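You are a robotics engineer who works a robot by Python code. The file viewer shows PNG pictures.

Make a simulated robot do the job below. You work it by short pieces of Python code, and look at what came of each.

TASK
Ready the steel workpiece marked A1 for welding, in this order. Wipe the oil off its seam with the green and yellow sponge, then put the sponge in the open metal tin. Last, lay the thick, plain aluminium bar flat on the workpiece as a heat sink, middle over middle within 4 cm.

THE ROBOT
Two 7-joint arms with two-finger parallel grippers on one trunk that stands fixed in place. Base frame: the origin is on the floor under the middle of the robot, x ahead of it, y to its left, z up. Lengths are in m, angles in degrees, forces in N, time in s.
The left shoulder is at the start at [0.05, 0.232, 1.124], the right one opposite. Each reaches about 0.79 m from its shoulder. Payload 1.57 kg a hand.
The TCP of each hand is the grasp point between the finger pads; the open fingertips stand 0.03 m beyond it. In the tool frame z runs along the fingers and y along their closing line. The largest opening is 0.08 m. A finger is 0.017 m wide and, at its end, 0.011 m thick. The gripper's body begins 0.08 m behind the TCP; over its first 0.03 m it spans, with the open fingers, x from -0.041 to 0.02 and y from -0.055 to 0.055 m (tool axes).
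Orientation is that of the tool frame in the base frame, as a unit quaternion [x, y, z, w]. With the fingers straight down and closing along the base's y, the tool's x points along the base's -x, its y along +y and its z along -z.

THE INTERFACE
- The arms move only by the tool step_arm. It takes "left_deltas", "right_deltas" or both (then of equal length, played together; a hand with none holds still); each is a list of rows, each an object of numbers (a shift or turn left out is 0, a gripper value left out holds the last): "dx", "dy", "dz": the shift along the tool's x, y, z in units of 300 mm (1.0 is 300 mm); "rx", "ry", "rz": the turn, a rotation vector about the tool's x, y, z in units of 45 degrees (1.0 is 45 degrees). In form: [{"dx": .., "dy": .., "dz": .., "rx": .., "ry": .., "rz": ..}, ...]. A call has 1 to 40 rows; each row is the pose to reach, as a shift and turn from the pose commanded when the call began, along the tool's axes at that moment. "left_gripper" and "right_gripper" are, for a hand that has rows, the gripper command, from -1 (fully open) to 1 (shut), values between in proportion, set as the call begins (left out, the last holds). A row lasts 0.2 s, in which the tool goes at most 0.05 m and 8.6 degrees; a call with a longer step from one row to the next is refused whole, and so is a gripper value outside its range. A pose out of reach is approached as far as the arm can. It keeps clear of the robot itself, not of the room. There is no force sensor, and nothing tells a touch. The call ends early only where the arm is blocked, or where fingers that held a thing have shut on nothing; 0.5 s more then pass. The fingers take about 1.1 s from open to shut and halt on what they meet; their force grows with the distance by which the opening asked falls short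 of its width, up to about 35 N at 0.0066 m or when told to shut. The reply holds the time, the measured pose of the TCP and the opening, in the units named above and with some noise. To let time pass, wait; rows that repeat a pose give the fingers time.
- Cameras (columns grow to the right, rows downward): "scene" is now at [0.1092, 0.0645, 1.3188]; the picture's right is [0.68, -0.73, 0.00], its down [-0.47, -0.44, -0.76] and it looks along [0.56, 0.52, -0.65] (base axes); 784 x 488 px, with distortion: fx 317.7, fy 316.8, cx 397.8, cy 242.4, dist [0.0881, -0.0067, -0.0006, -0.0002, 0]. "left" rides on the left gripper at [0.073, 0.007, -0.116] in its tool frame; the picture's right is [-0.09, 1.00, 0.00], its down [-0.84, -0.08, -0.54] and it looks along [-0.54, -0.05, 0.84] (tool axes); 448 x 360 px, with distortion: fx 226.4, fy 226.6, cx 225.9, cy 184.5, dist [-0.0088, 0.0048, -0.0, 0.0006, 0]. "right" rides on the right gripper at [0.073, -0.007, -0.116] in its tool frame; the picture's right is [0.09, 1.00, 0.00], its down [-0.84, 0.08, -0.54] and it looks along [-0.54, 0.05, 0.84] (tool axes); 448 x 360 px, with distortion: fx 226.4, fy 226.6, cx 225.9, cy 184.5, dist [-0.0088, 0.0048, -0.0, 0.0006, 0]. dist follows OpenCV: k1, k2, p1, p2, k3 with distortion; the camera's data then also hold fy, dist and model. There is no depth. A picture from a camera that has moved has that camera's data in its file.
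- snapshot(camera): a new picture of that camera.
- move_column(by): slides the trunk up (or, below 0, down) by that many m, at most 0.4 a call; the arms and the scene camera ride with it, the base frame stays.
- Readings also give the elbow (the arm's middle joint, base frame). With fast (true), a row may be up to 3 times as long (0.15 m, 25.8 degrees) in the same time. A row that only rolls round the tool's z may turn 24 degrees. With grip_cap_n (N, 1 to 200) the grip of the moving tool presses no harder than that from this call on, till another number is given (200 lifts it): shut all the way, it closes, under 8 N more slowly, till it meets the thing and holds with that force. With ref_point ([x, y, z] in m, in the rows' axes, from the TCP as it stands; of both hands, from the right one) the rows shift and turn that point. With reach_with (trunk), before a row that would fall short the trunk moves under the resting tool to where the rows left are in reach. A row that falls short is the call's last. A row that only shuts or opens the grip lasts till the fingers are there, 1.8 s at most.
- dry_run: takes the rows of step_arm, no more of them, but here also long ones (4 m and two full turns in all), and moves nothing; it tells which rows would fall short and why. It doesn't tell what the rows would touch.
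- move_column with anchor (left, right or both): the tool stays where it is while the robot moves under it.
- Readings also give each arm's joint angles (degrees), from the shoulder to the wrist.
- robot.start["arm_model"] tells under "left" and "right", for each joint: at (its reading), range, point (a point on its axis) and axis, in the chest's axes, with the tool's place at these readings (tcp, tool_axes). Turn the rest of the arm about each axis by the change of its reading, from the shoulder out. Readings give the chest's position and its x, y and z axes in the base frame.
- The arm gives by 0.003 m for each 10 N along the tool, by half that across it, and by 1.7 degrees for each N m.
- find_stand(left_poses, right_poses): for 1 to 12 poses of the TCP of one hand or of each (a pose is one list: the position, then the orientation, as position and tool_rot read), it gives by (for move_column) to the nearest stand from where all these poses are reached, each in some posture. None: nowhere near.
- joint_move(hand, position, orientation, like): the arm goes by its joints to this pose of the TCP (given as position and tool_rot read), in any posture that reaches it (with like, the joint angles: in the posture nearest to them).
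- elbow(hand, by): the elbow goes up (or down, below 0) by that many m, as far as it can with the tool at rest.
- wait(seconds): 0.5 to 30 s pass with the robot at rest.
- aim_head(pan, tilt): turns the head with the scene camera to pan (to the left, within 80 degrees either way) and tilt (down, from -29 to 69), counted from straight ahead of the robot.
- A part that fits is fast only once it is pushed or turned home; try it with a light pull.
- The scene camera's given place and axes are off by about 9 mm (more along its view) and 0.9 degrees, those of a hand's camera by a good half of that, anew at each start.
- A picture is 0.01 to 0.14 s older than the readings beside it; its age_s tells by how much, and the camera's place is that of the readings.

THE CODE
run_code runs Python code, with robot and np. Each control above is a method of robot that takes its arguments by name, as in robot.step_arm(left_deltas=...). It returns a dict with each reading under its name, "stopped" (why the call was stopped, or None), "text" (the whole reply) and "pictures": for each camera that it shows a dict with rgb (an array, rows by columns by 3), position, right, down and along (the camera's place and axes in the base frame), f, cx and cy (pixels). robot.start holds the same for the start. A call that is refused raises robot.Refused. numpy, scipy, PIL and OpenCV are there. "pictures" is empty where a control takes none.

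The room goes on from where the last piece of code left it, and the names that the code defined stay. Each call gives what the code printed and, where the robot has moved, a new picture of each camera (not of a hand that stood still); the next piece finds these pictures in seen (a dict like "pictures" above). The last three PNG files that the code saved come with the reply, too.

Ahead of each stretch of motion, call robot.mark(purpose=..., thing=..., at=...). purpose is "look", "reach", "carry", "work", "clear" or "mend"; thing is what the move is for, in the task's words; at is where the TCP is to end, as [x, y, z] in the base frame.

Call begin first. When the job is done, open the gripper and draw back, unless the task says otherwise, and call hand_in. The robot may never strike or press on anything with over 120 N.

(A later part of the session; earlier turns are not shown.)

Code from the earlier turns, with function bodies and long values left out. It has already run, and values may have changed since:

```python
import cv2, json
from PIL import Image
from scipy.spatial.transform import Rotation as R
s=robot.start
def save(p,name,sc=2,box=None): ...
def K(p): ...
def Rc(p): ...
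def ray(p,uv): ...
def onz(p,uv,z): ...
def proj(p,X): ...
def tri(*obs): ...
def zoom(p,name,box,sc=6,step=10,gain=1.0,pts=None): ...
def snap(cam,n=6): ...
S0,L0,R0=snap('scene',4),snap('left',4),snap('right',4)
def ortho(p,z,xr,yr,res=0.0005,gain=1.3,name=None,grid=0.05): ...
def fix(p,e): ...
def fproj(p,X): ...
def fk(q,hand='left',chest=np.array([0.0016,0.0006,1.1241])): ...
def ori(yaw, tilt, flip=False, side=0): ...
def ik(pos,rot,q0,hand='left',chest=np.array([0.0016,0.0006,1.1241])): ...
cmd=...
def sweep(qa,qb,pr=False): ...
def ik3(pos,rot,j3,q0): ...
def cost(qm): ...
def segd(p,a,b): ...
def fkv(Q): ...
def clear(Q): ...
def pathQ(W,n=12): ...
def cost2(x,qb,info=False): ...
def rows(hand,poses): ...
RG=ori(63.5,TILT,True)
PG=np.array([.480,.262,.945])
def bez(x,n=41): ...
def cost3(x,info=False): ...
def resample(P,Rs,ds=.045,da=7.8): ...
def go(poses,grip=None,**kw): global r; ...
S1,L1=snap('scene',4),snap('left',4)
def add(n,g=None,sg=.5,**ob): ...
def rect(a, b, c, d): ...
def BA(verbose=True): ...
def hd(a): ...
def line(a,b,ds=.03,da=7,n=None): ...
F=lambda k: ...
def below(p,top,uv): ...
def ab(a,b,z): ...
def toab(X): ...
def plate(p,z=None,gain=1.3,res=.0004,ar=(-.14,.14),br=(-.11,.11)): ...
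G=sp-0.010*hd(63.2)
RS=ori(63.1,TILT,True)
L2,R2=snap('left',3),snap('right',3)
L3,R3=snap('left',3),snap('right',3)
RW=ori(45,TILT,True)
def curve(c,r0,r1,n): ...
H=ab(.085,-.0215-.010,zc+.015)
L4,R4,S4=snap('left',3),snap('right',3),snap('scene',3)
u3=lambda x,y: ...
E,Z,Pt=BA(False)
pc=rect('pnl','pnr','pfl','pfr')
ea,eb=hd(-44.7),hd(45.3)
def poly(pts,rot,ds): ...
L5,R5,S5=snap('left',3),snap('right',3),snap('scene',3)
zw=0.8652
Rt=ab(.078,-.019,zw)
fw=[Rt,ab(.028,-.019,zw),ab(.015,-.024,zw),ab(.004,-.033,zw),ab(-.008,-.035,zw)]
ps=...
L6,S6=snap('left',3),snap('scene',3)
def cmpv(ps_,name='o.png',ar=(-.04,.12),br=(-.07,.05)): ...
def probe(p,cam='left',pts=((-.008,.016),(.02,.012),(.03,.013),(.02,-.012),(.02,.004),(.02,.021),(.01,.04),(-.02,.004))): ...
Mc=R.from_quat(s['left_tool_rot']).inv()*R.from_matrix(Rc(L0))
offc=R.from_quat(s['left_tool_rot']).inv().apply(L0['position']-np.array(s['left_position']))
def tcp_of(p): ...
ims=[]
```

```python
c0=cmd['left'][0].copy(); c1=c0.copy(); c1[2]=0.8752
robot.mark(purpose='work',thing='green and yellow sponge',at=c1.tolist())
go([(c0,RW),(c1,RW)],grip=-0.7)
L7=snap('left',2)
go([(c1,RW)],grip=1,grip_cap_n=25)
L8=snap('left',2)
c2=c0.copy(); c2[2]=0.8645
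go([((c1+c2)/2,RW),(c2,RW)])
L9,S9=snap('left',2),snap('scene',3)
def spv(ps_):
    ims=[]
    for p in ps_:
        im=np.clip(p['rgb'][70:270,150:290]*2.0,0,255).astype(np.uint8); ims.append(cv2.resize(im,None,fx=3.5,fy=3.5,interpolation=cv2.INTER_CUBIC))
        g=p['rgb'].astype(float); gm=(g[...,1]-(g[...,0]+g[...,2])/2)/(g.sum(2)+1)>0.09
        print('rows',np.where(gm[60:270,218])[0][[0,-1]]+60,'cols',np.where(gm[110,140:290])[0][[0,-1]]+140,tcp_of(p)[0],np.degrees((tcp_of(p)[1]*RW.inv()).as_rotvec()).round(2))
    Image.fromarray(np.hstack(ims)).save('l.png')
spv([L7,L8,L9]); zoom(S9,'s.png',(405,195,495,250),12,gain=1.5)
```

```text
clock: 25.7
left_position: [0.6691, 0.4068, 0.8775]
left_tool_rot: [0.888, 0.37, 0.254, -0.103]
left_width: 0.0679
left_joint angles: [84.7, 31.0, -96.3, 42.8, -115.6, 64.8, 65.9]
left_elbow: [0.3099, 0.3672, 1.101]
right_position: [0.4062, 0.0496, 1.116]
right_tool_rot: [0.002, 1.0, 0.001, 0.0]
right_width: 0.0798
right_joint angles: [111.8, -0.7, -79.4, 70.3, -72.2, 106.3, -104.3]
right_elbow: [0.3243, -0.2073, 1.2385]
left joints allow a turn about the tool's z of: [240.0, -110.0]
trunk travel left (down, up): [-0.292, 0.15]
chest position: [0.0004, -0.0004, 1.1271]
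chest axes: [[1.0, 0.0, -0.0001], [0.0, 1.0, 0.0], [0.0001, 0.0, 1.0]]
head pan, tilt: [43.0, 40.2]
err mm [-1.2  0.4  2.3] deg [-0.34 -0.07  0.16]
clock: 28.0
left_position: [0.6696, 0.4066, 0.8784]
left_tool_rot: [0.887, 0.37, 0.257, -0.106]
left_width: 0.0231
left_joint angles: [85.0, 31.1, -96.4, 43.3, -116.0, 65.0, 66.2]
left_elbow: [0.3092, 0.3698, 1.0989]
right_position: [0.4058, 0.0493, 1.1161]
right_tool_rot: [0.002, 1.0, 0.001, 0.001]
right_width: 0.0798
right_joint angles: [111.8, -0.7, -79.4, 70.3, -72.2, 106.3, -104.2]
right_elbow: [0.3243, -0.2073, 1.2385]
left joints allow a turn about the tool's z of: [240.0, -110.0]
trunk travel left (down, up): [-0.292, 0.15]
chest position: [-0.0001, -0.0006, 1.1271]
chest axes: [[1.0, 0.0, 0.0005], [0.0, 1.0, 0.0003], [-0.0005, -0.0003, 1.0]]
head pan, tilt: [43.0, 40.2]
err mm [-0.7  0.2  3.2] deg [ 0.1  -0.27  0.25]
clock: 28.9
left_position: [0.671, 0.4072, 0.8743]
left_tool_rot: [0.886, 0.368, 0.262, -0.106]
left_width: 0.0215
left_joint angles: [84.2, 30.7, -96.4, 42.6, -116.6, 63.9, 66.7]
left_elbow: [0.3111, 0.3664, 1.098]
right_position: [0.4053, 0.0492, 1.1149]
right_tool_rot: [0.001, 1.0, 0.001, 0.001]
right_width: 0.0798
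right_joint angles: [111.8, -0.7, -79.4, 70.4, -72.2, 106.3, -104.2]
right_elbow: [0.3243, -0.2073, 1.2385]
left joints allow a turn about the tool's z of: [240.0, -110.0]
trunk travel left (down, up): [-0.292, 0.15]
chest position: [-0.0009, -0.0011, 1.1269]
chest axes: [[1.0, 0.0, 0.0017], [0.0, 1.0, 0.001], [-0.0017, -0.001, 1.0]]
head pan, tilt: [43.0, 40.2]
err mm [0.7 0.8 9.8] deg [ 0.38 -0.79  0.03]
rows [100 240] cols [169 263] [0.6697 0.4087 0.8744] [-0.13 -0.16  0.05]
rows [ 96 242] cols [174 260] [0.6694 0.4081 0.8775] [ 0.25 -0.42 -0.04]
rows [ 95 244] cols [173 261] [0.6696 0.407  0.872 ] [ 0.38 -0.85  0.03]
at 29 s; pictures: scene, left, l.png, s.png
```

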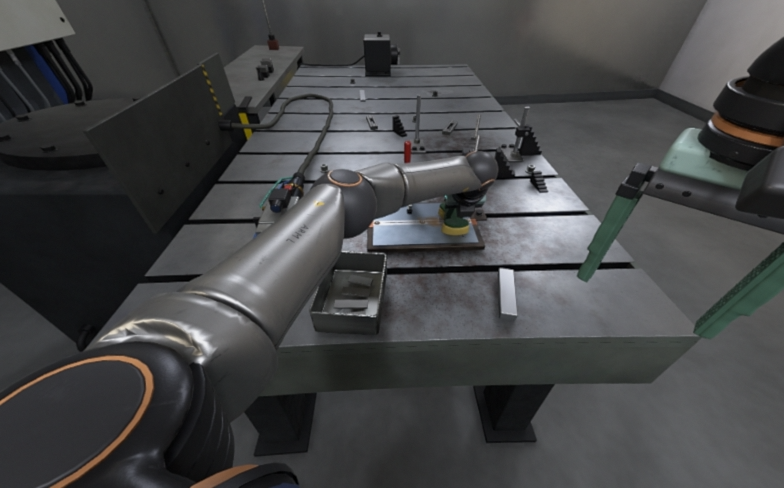

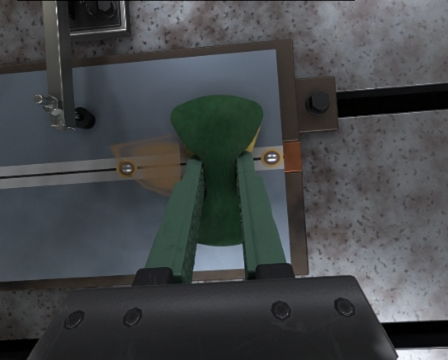

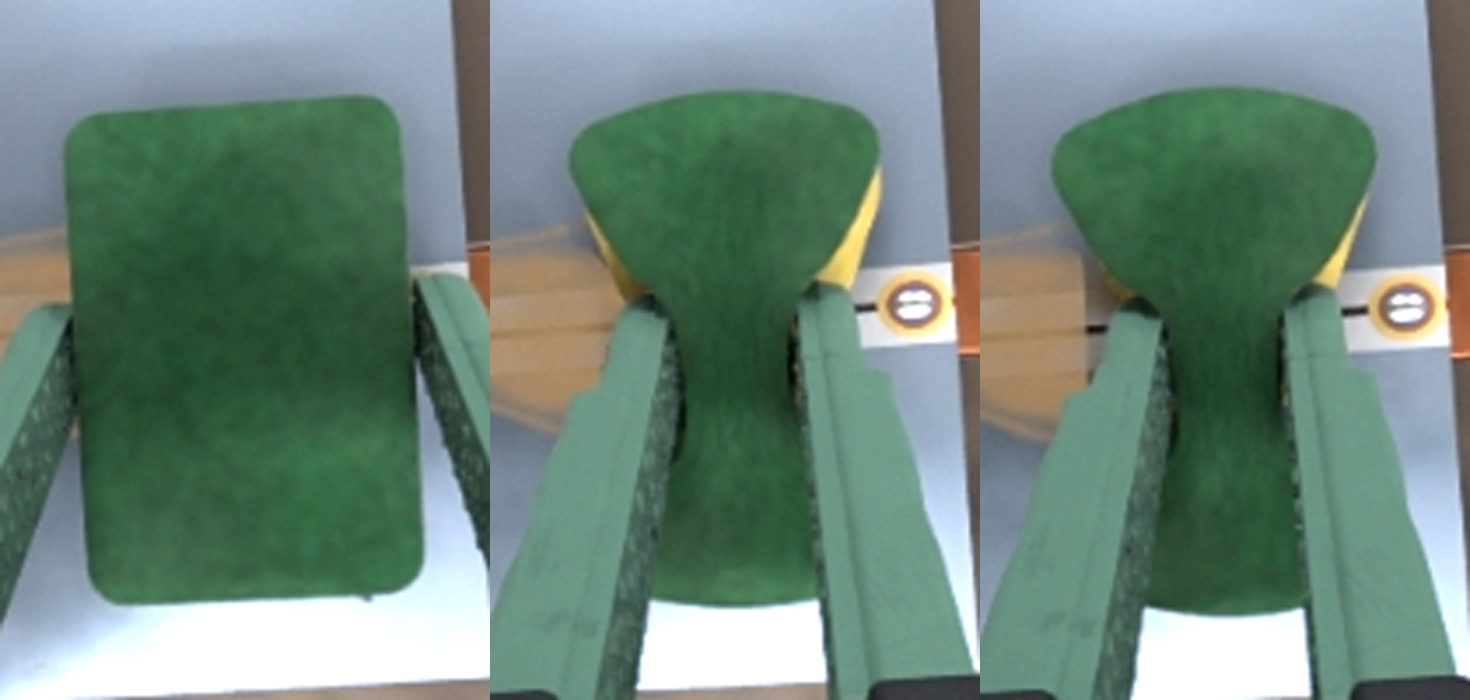

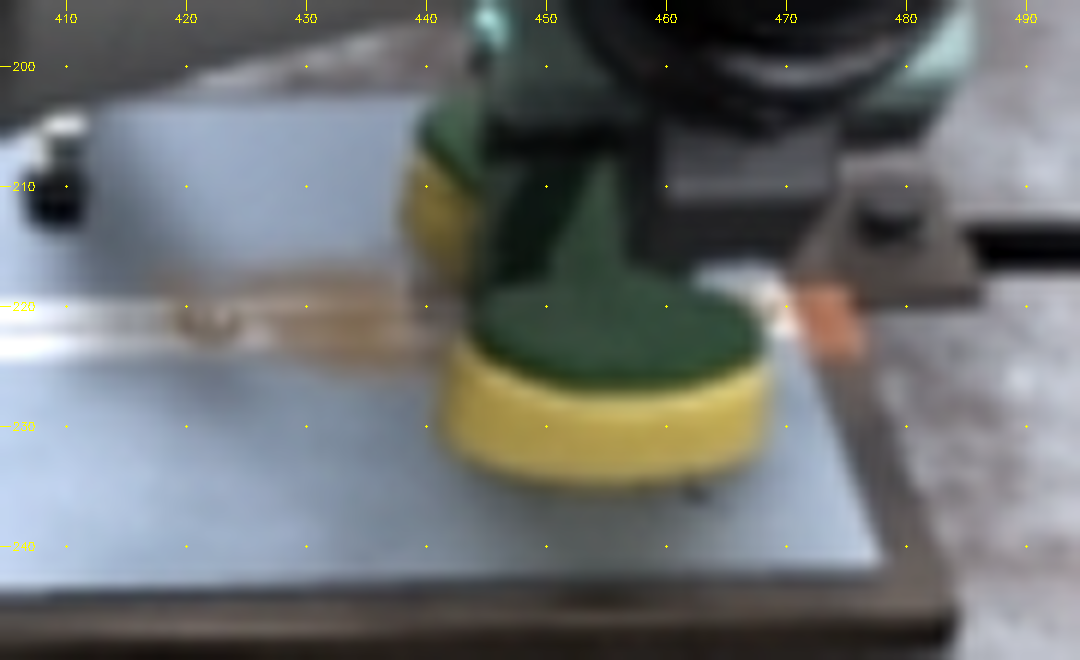

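```python
zw=0.865
fw=[ab(.078,-.019,zw),ab(.028,-.019,zw),ab(.015,-.024,zw),ab(.004,-.033,zw),ab(-.010,-.035,zw)]
ps=poly(fw,RW,.014)+poly(fw[:0:-1]+[ab(.086,-.019,zw)],RW,.014)
print(len(ps),robot.dry_run(left_deltas=rows('left',ps))['text'])
robot.mark(purpose='work',thing='oil on the seam of workpiece A1',at=ps[-1][0].tolist())
go(ps)
L10,S10=snap('left',3),snap('scene',3)
cmpv([L9,L10]);print(probe(L9));print(probe(L10)); spv([L9,L10]); zoom(S10,'s.png',(405,195,495,250),12,gain=1.5)
```

```text
15 every row is in reach
clock: 32.4
left_position: [0.6731, 0.4037, 0.875]
left_tool_rot: [0.885, 0.369, 0.26, -0.112]
left_width: 0.0215
left_joint angles: [84.8, 28.6, -98.1, 39.5, -115.0, 63.9, 65.8]
left_elbow: [0.3169, 0.3569, 1.0982]
right_position: [0.4052, 0.0496, 1.1152]
right_tool_rot: [0.002, 1.0, 0.001, 0.001]
right_width: 0.0798
right_joint angles: [112.0, -0.8, -79.3, 70.1, -72.1, 106.5, -104.3]
right_elbow: [0.3202, -0.2094, 1.2393]
left joints allow a turn about the tool's z of: [240.0, -110.0]
trunk travel left (down, up): [-0.292, 0.15]
chest position: [-0.0014, -0.0007, 1.1246]
chest axes: [[1.0, 0.0, 0.0019], [0.0, 1.0, 0.0005], [-0.0019, -0.0005, 1.0]]
head pan, tilt: [43.0, 40.2]
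err mm [-2.8  3.  10. ] deg [ 0.89 -0.37  0.37]
[(72, 63, 53), (81, 67, 51), (82, 66, 50), (74, 63, 50), (85, 72, 59), (67, 65, 64), (60, 67, 75), (86, 86, 87)]
[(75, 63, 52), (80, 67, 52), (82, 67, 51), (76, 64, 50), (86, 74, 59), (70, 65, 62), (60, 67, 75), (89, 89, 90)]
rows [ 95 244] cols [173 261] [0.6696 0.407  0.872 ] [ 0.38 -0.85  0.03]
rows [ 95 245] cols [173 261] [0.6725 0.4059 0.872 ] [ 0.97 -0.39  0.45]
at 32 s; pictures: scene, left, o.png, l.png, s.png
```

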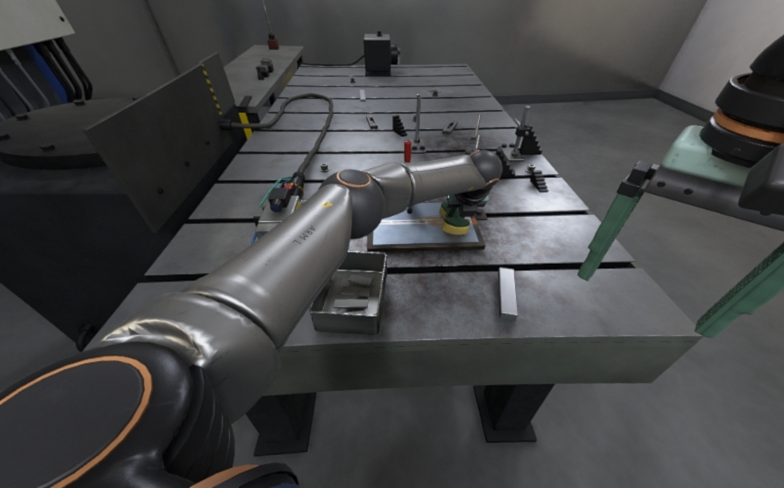

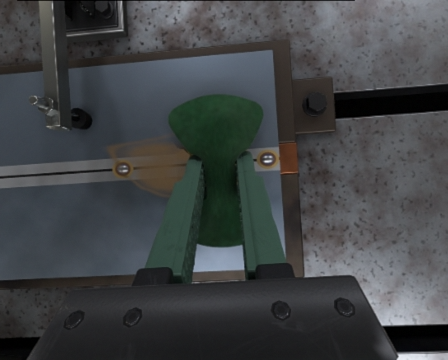

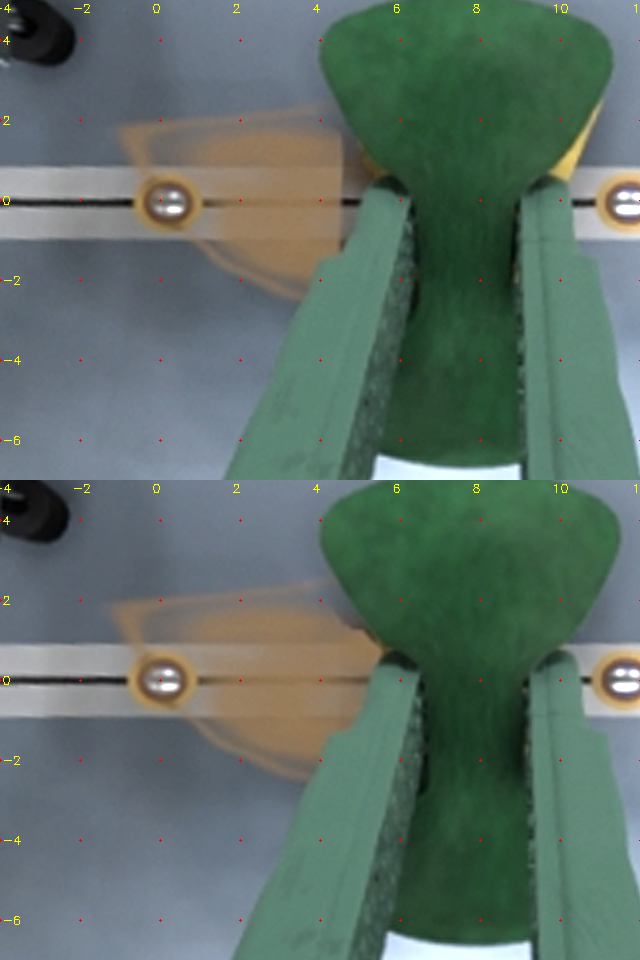

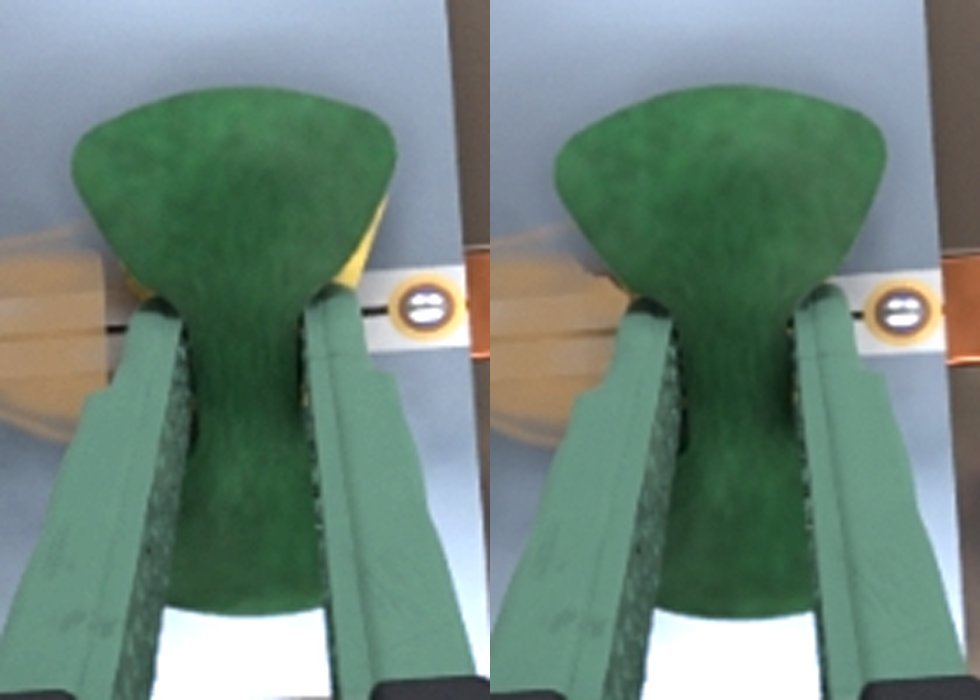

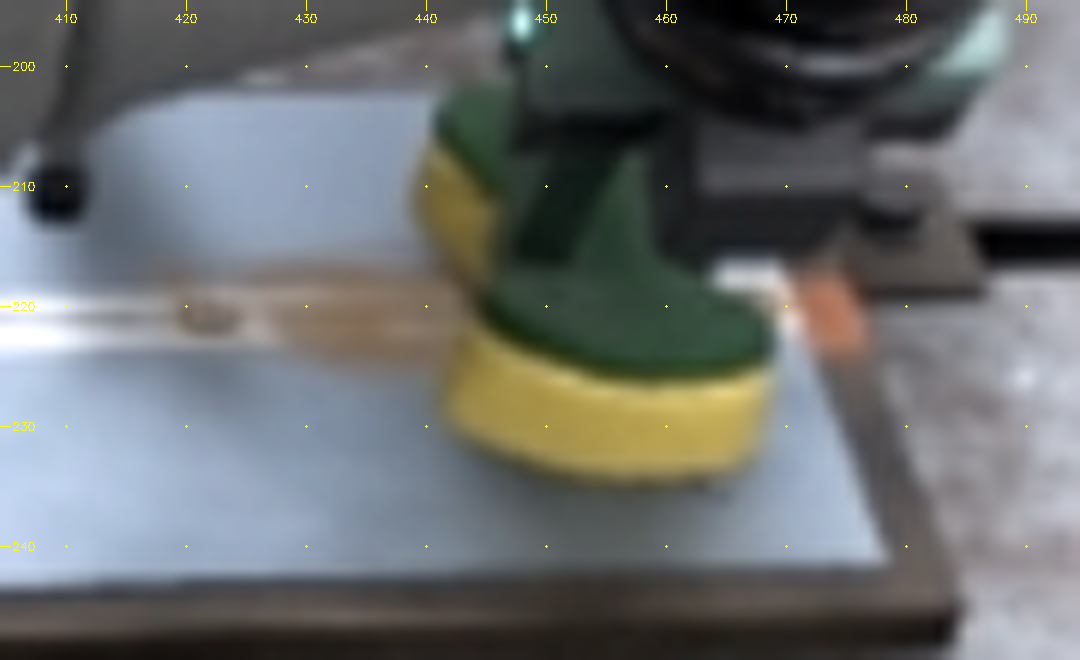

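```python
def rect_raw(p,ar=(-.05,.06),br=(-.04,.06),res=.00025):
    q=fix(p,E['left']); A,B=np.meshgrid(np.arange(ar[0],ar[1],res),np.arange(br[1],br[0],-res))
    X=pc+A.reshape(-1,1)*ea+B.reshape(-1,1)*eb; X[:,2]=Z['plate']
    uv=fproj(q,X).reshape(*A.shape,2).astype(np.float32)
    return cv2.remap(p['rgb'].astype(np.float32),uv[...,0],uv[...,1],cv2.INTER_LINEAR),A,B
ref,A,B=rect_raw(L5); msk=((A<.02)&(A>-.03)&(B>-.015)&(B<.03)).astype(np.uint8)
def fade(ps_):
  outs=[]
  for n,p in ps_:
    im,_,_=rect_raw(p); Wm=np.eye(2,3,dtype=np.float32)
    _,Wm=cv2.findTransformECC(ref[...,0],im[...,0],Wm,cv2.MOTION_EUCLIDEAN,(3,200,1e-6),msk,9)
    im=cv2.warpAffine(im,Wm,im.shape[1::-1],flags=cv2.INTER_LINEAR+cv2.WARP_INVERSE_MAP)
    ch=(im[...,0]-im[...,2])/(im.sum(2)+1e-3)
    reg=lambda a0,a1,b0,b1: ch[(A>a0)&(A<a1)&(B>b0)&(B<b1)].mean()
    bg=reg(-.01,.03,.03,.045)
    print(n,np.array([bg,reg(-.015,0,.011,.024)-bg,reg(0,.015,.011,.025)-bg,reg(.015,.033,.011,.026)-bg,reg(.012,.03,-.008,.008)-bg,reg(0,.02,-.024,-.011)-bg]))
    outs.append(np.clip((ch+.1)*900,0,255).astype(np.uint8))
  Image.fromarray(np.hstack(outs)).save('o.png')
L10=snap('left',8)
fade([('L5',L5),('L6',L6),('L8',L8),('L9',L9),('L10',L10)])
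zoom(L10,'l.png',(0,40,320,300),4,step=40,gain=2.2); zoom(snap('right',5),'r.png',(340,160,448,250),10,gain=1.0)
```

```text
L5 [-0.0704  0.0816  0.0913  0.1255  0.2063  0.0464]
L6 [-0.0706  0.08    0.0907  0.1241  0.2066  0.0471]
L8 [-0.0702  0.0812  0.0931  0.1294  0.2014  0.0398]
L9 [-0.071   0.0803  0.09    0.1252  0.2041  0.0431]
L10 [-0.0713  0.08    0.0891  0.1238  0.2008  0.044 ]
at 32 s; pictures: l.png, r.png
```

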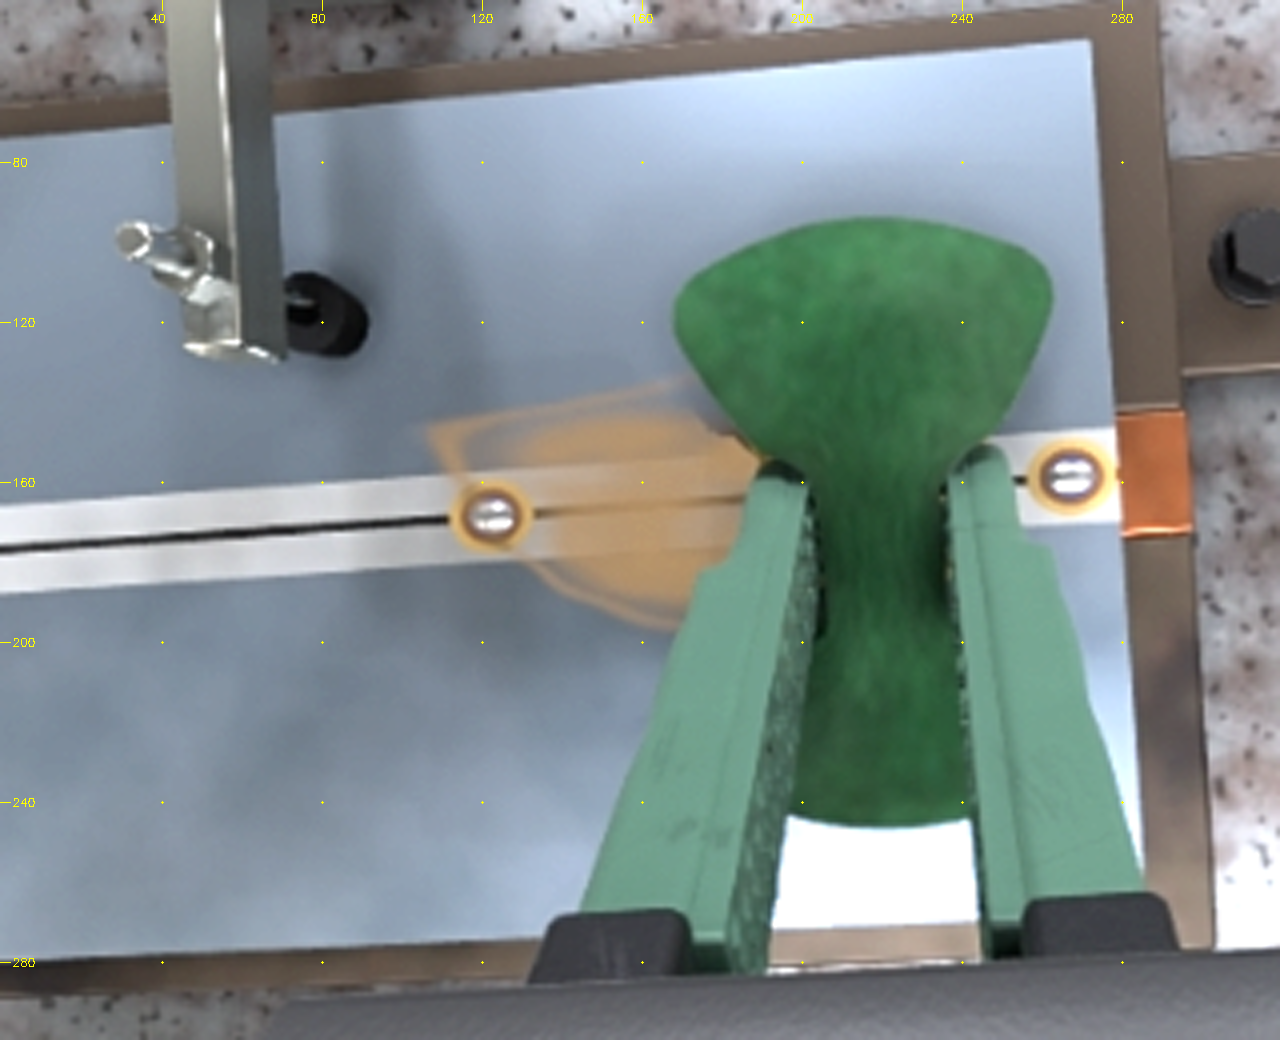

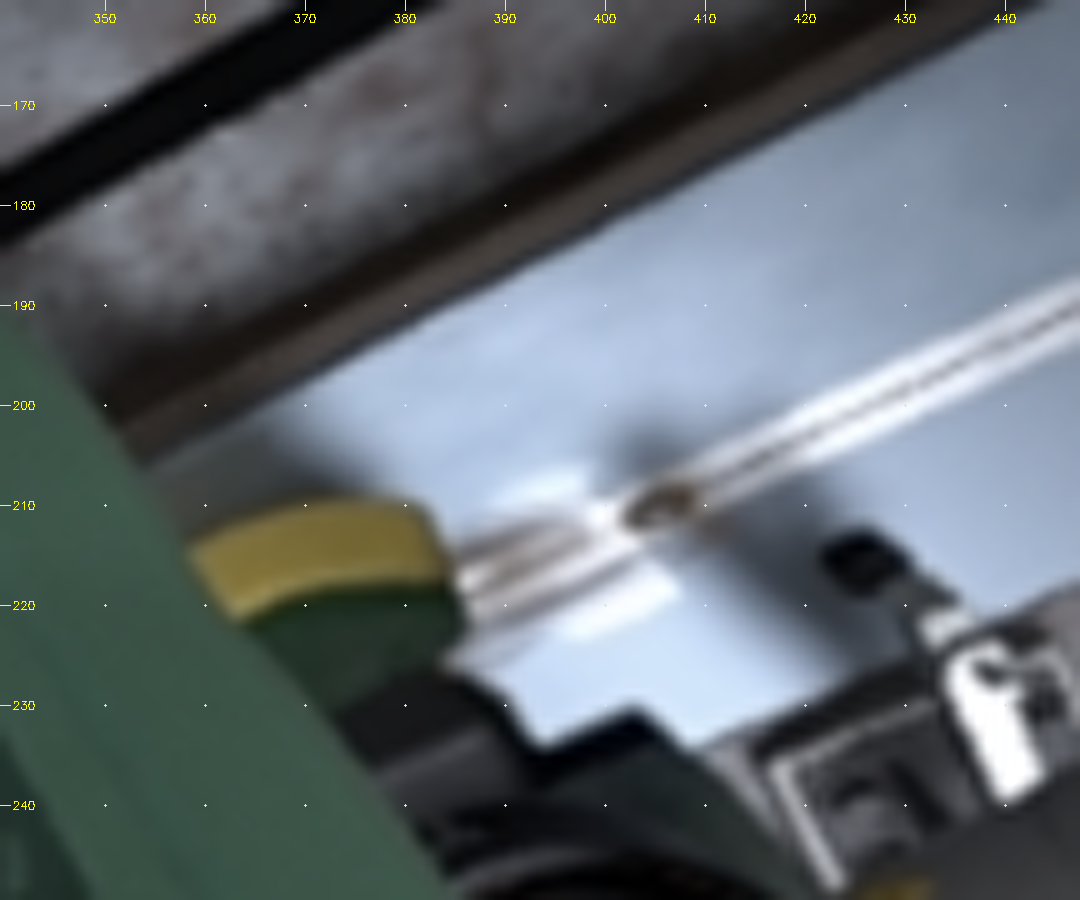

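```python
zw=0.869
fw=[ab(.086,-.019,zw),ab(.028,-.019,zw),ab(.015,-.024,zw),ab(.004,-.033,zw),ab(-.010,-.036,zw),ab(-.055,-.037,zw)]
ps=[(ab(.086,-.019,.867),RW),(fw[0],RW)]+poly(fw,RW,.013)
print(len(ps),robot.dry_run(left_deltas=rows('left',ps))['text'])
robot.mark(purpose='work',thing='oil on the seam of workpiece A1',at=ps[-1][0].tolist())
go(ps,grip=0.0)
L11,S11,R11=snap('left',6),snap('scene',5),snap('right',5)
Image.fromarray(plate(fix(L11,E['left']),gain=2.0,res=.00025)).save('o.png'); zoom(R11,'r.png',(340,160,448,250),10,gain=1.0); zoom(S11,'s.png',(380,190,500,255),10,gain=1.4)
```

```text
14 every row is in reach
clock: 35.5
left_position: [0.5628, 0.4857, 0.8737]
left_tool_rot: [0.888, 0.366, 0.258, -0.103]
left_width: 0.0417
left_joint angles: [87.8, 59.9, -101.5, 78.7, -120.3, 64.4, 74.5]
left_elbow: [0.2116, 0.4774, 1.1175]
right_position: [0.4064, 0.0498, 1.1153]
right_tool_rot: [0.002, 1.0, 0.001, 0.001]
right_width: 0.0798
right_joint angles: [111.8, -0.7, -79.3, 70.3, -72.2, 106.3, -104.3]
right_elbow: [0.3195, -0.2084, 1.2389]
left joints allow a turn about the tool's z of: [250.0, -100.0]
trunk travel left (down, up): [-0.292, 0.15]
chest position: [-0.0012, -0.0009, 1.1258]
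chest axes: [[1.0, -0.0001, 0.0005], [0.0001, 1.0, 0.0004], [-0.0005, -0.0004, 1.0]]
head pan, tilt: [43.0, 40.2]
err mm [-0.3 -1.4  4.7] deg [-0.06 -0.43 -0.3 ]
at 35 s; pictures: scene, left, o.png, r.png, s.png
```

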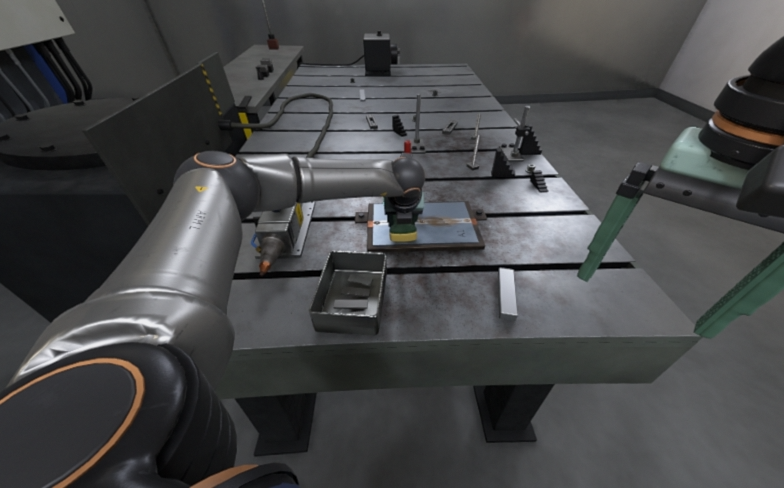

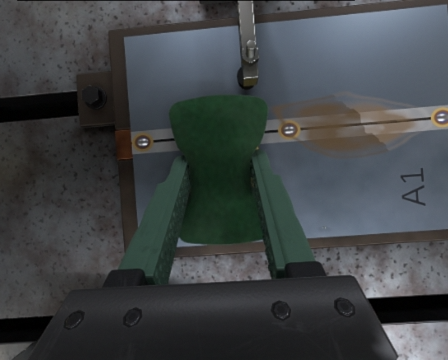

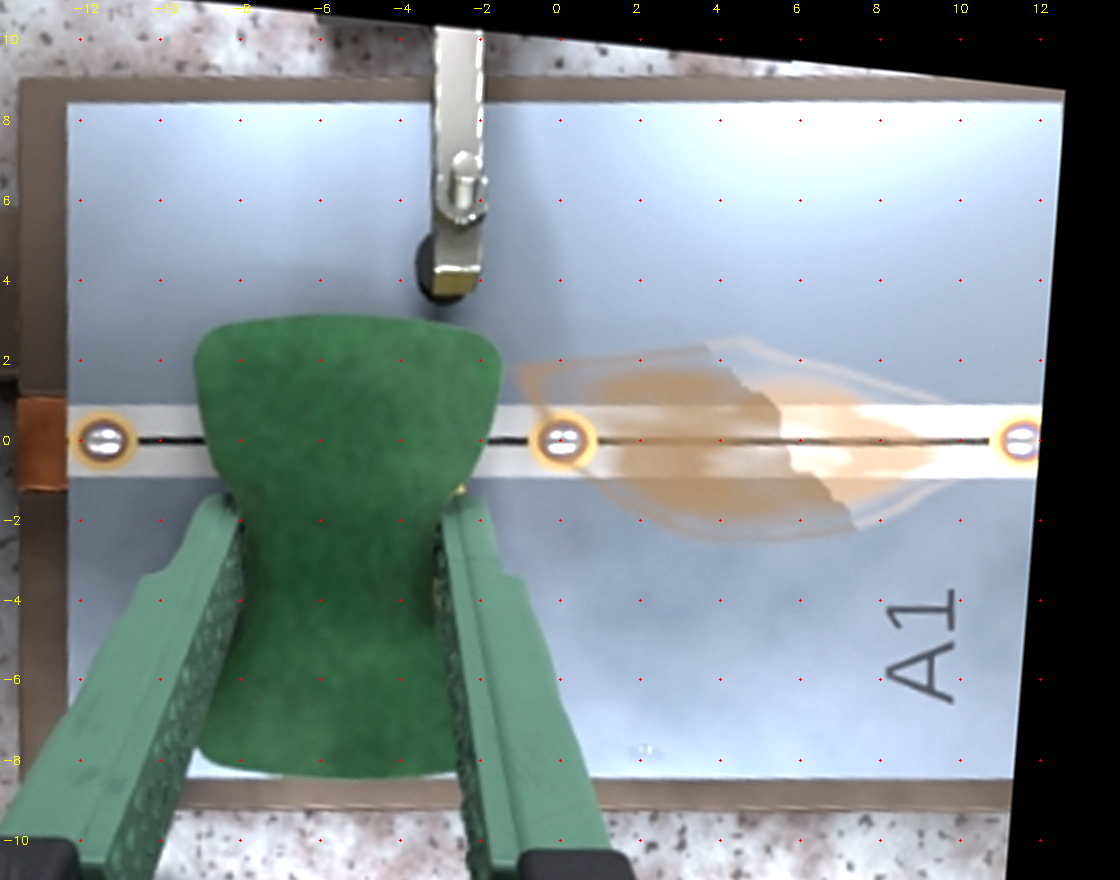

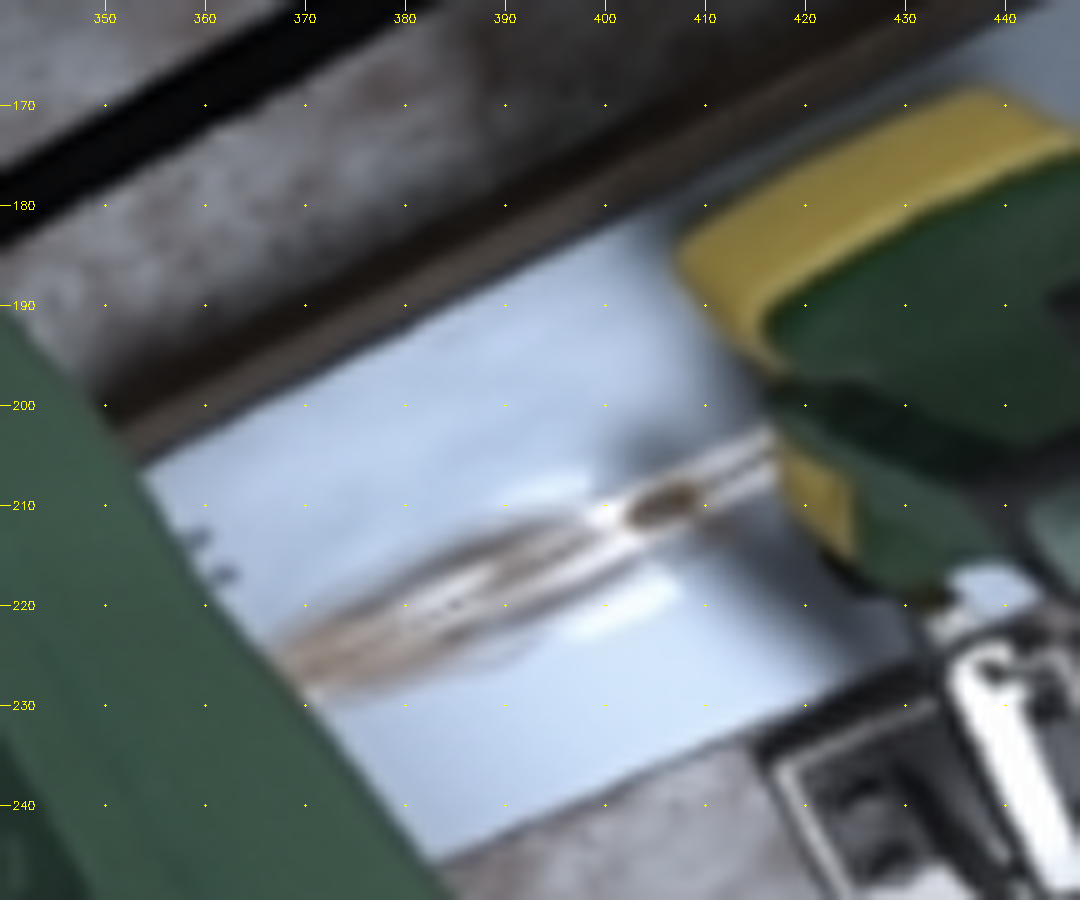

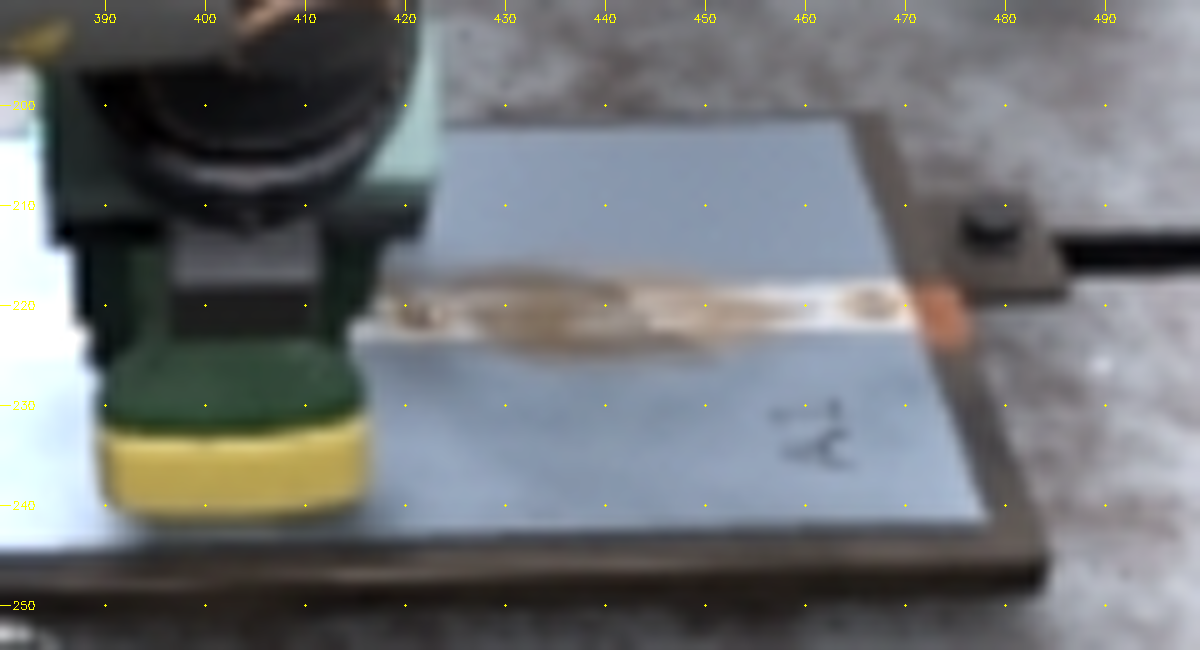

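```python
def rr_(p,cam,ar=(-.02,.135),br=(-.095,.05),res=.00025):
    q=fix(p,E[cam]); A,B=np.meshgrid(np.arange(ar[0],ar[1],res),np.arange(br[1],br[0],-res))
    X=pc+A.reshape(-1,1)*ea+B.reshape(-1,1)*eb; X[:,2]=Z['plate']
    uv=fproj(q,X).reshape(*A.shape,2).astype(np.float32)
    return cv2.remap(p['rgb'].astype(np.float32),uv[...,0],uv[...,1],cv2.INTER_CUBIC),A,B
ims=[]
for n,p,c in (('S0',S0,'scene'),('S11',S11,'scene'),('L0',L0,'left'),('L11',L11,'left')):
    im,A_,B_=rr_(p,c); ch=(im[...,0]-im[...,2])/(im.sum(2)+1e-3)
    reg=lambda a0,a1,b0,b1: ch[(A_>a0)&(A_<a1)&(B_>b0)&(B_<b1)].mean()
    bg=(reg(.068,.1,.03,.045)+reg(.068,.08,-.045,-.03))/2
    print(n,round(reg(.068,.102,-.028,.028)-bg,4)); ims.append(np.clip(im*150/im.mean(),0,255).astype(np.uint8))
Image.fromarray(np.vstack([np.hstack(ims[:2]),np.hstack(ims[2:])])).save('o.png')
g=L11['rgb'].astype(np.float32); hp=np.clip((g-cv2.GaussianBlur(g,(0,0),6))*12+128,0,255).astype(np.uint8)
save(hp,'l.png',4,(110,0,448,260))
```

```text
S0 0.0555
S11 0.0571
L0 0.0549
L11 0.062
at 35 s; pictures: o.png, l.png
```

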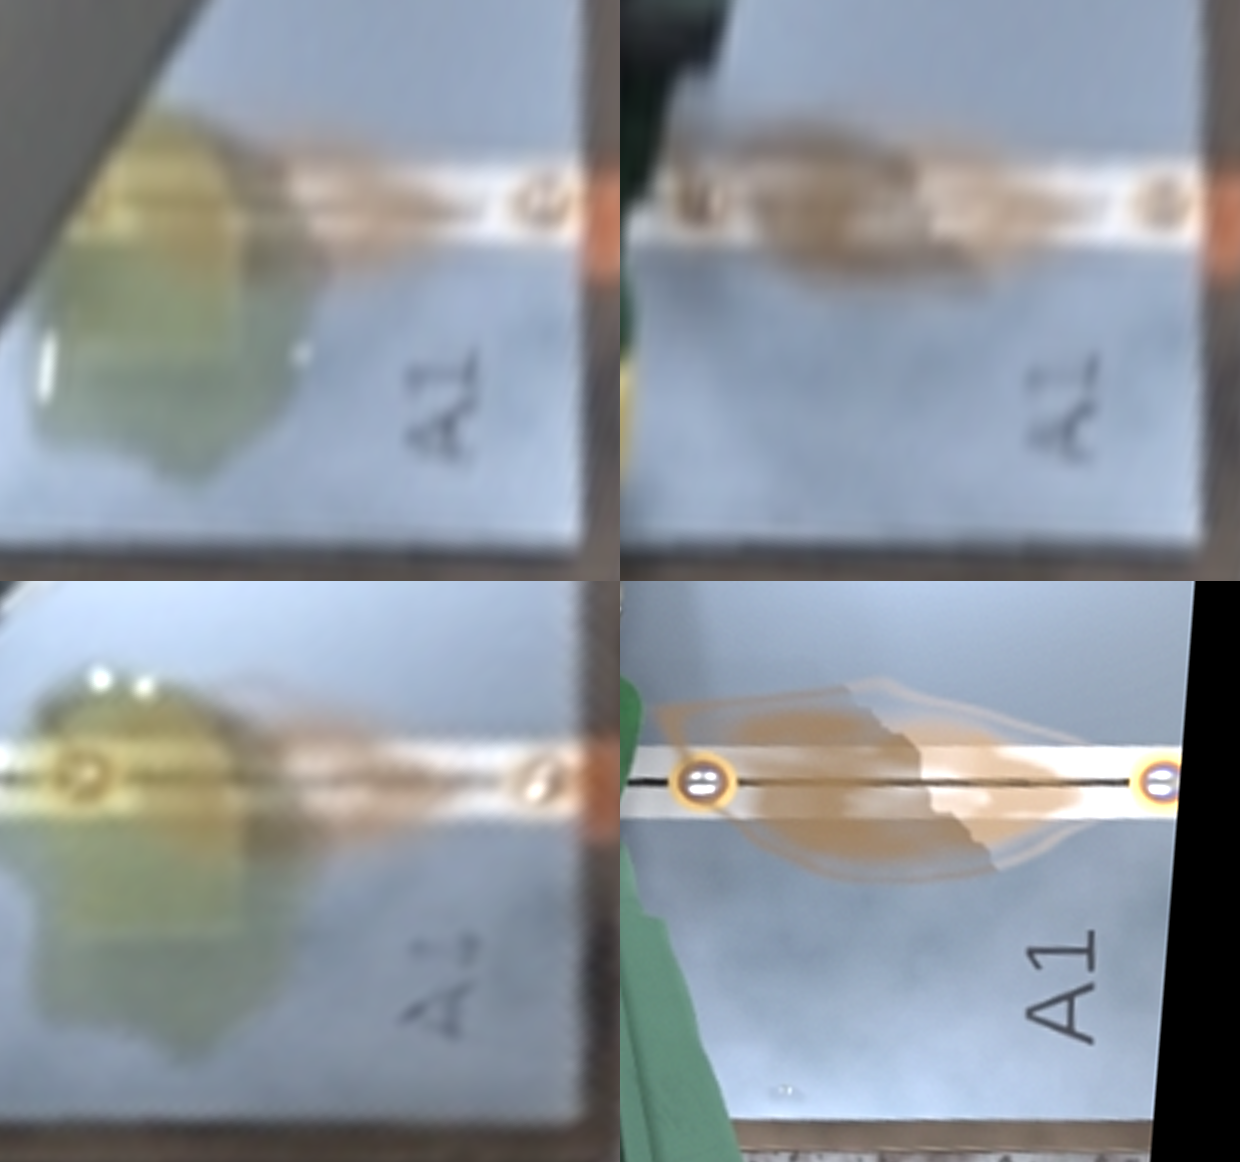

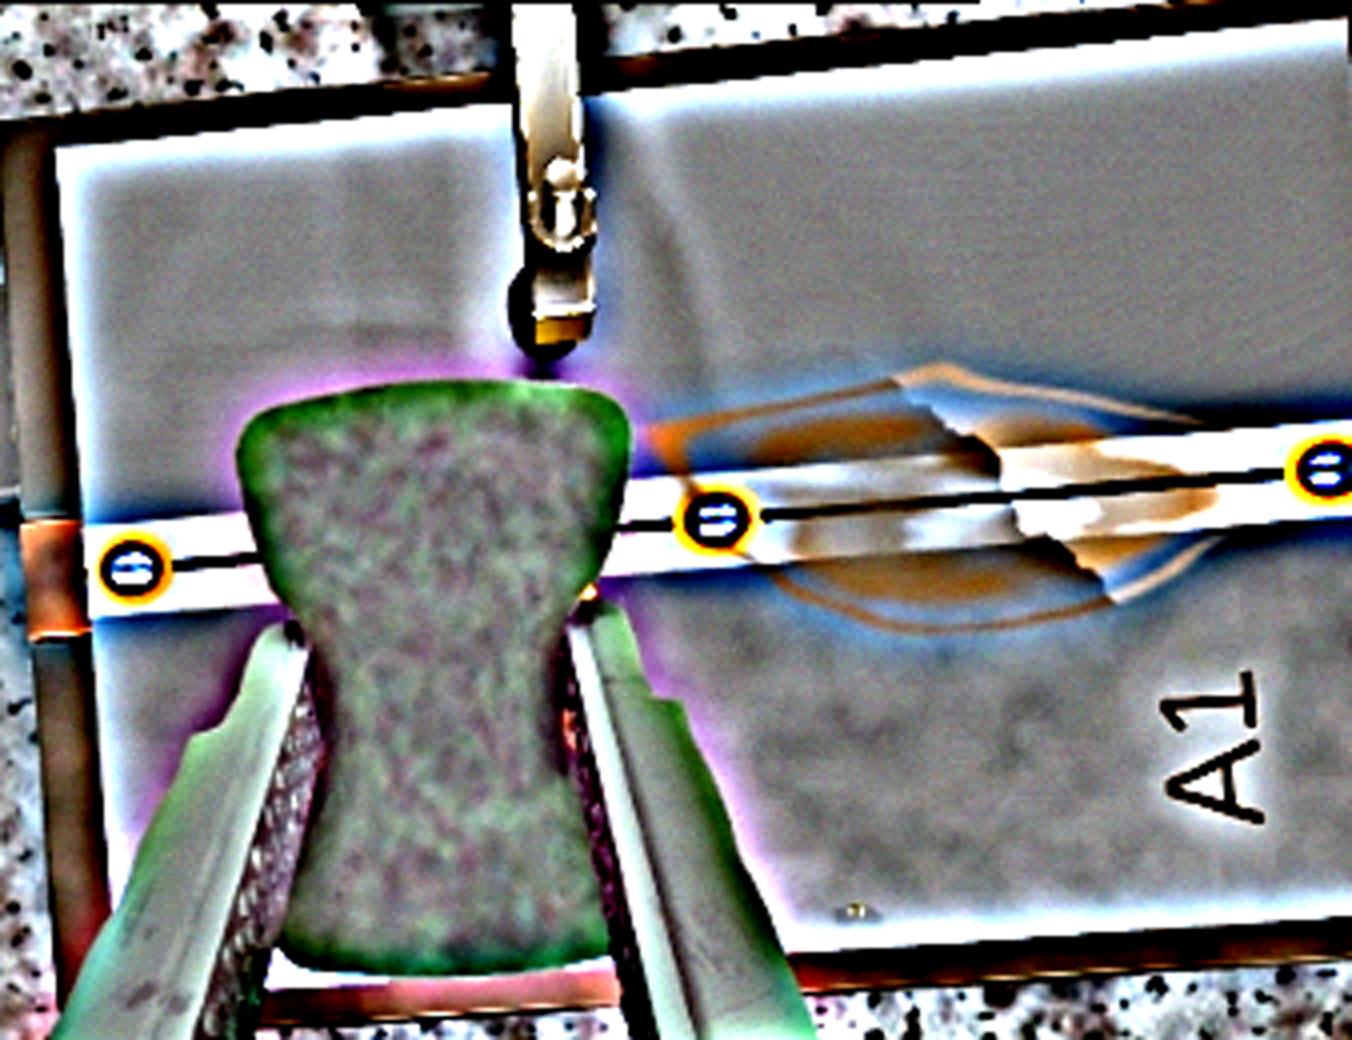

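```python
ims=[]
for n,p,c in (('S5',S5,'scene'),('S6',S6,'scene'),('S9',S9,'scene'),('S10',S10,'scene'),('S11',S11,'scene'),('R5',R5,'right'),('R11',R11,'right'),('L5',L5,'left'),('L10',L10,'left'),('L11',L11,'left')):
    im,A_,B_=rr_(p,c,ar=(-.02,.06),br=(-.05,.05)); ch=(im[...,0]-im[...,2])/(im.sum(2)+1e-3)
    reg=lambda a0,a1,b0,b1: ch[(A_>a0)&(A_<a1)&(B_>b0)&(B_<b1)].mean()
    bg=reg(.012,.032,.035,.048)
    print(n,round(reg(.012,.03,-.012,.03)-bg,4)); ims.append(np.clip(im*140/im[B_>.03][:].mean(),0,255).astype(np.uint8))
Image.fromarray(np.vstack([np.hstack(ims[:5]),np.hstack(ims[5:])])).save('o.png')
```

```text
S5 0.1118
S6 0.1118
S9 0.1084
S10 0.1069
S11 0.0951
R5 0.0404
R11 0.033
L5 0.1571
L10 0.1564
L11 0.131
at 35 s; pictures: o.png
```

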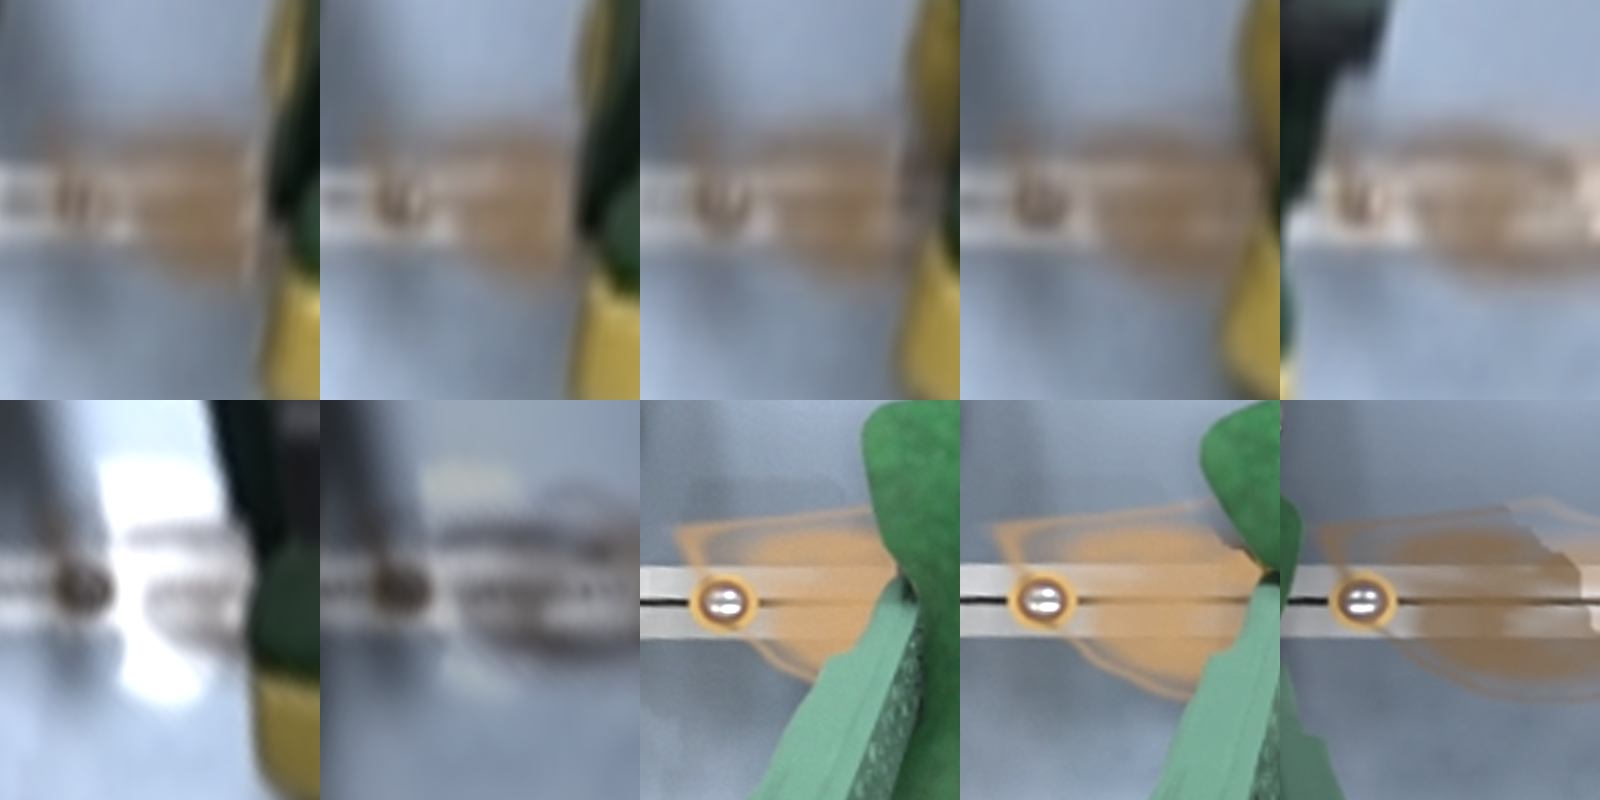

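```python
zw=0.862
ps=poly([ab(-.055,-.037,.869),ab(-.025,-.048,.869),ab(.04,-.049,.868),ab(.066,-.040,.865),ab(.08,-.021,zw)],RW,.017)
for i in range(3):
    ps+=[(ab(a,-.021,zw),RW) for a in (.05,.022,.05,.08)]
ps+=[(ab(.086,-.019,.865),RW)]
print(len(ps),robot.dry_run(left_deltas=rows('left',ps))['text'])
robot.mark(purpose='work',thing='oil on the seam of workpiece A1',at=ps[-1][0].tolist())
go(ps,grip=1)
L12,S12=snap('left',8),snap('scene',4)
fade([('L5',L5),('L10',L10),('L12',L12)]); cmpv([L10,L12],'c.png',br=(-.095,.05)); spv([L10,L12]); zoom(S12,'s.png',(380,190,500,255),10,gain=1.4)
```

```text
22 every row is in reach
clock: 40.3
left_position: [0.6737, 0.4029, 0.8719]
left_tool_rot: [0.886, 0.368, 0.258, -0.11]
left_width: 0.0228
left_joint angles: [85.2, 28.8, -99.0, 39.8, -114.1, 63.7, 65.8]
left_elbow: [0.3189, 0.356, 1.0966]
right_position: [0.4065, 0.0502, 1.1157]
right_tool_rot: [0.002, 1.0, 0.001, 0.001]
right_width: 0.0798
right_joint angles: [112.1, -0.9, -79.2, 69.8, -72.0, 106.7, -104.4]
right_elbow: [0.3207, -0.2077, 1.2356]
left joints allow a turn about the tool's z of: [240.0, -110.0]
trunk travel left (down, up): [-0.292, 0.15]
chest position: [-0.002, -0.0004, 1.1228]
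chest axes: [[1.0, 0.0, 0.0017], [0.0, 1.0, 0.0005], [-0.0017, -0.0005, 1.0]]
head pan, tilt: [43.0, 40.2]
err mm [-2.2  2.2  6.9] deg [ 0.62 -0.21  0.19]
L5 [-0.0704  0.0816  0.0913  0.1255  0.2063  0.0464]
L10 [-0.0713  0.08    0.0891  0.1238  0.2008  0.044 ]
L12 [-0.0713  0.0764  0.0849  0.1189  0.1995  0.0419]
rows [ 95 245] cols [173 261] [0.6725 0.4059 0.872 ] [ 0.97 -0.39  0.45]
rows [ 93 245] cols [171 263] [0.6726 0.4047 0.8694] [ 0.75 -0.26  0.12]
at 40 s; pictures: scene, left, c.png, l.png, s.png
```

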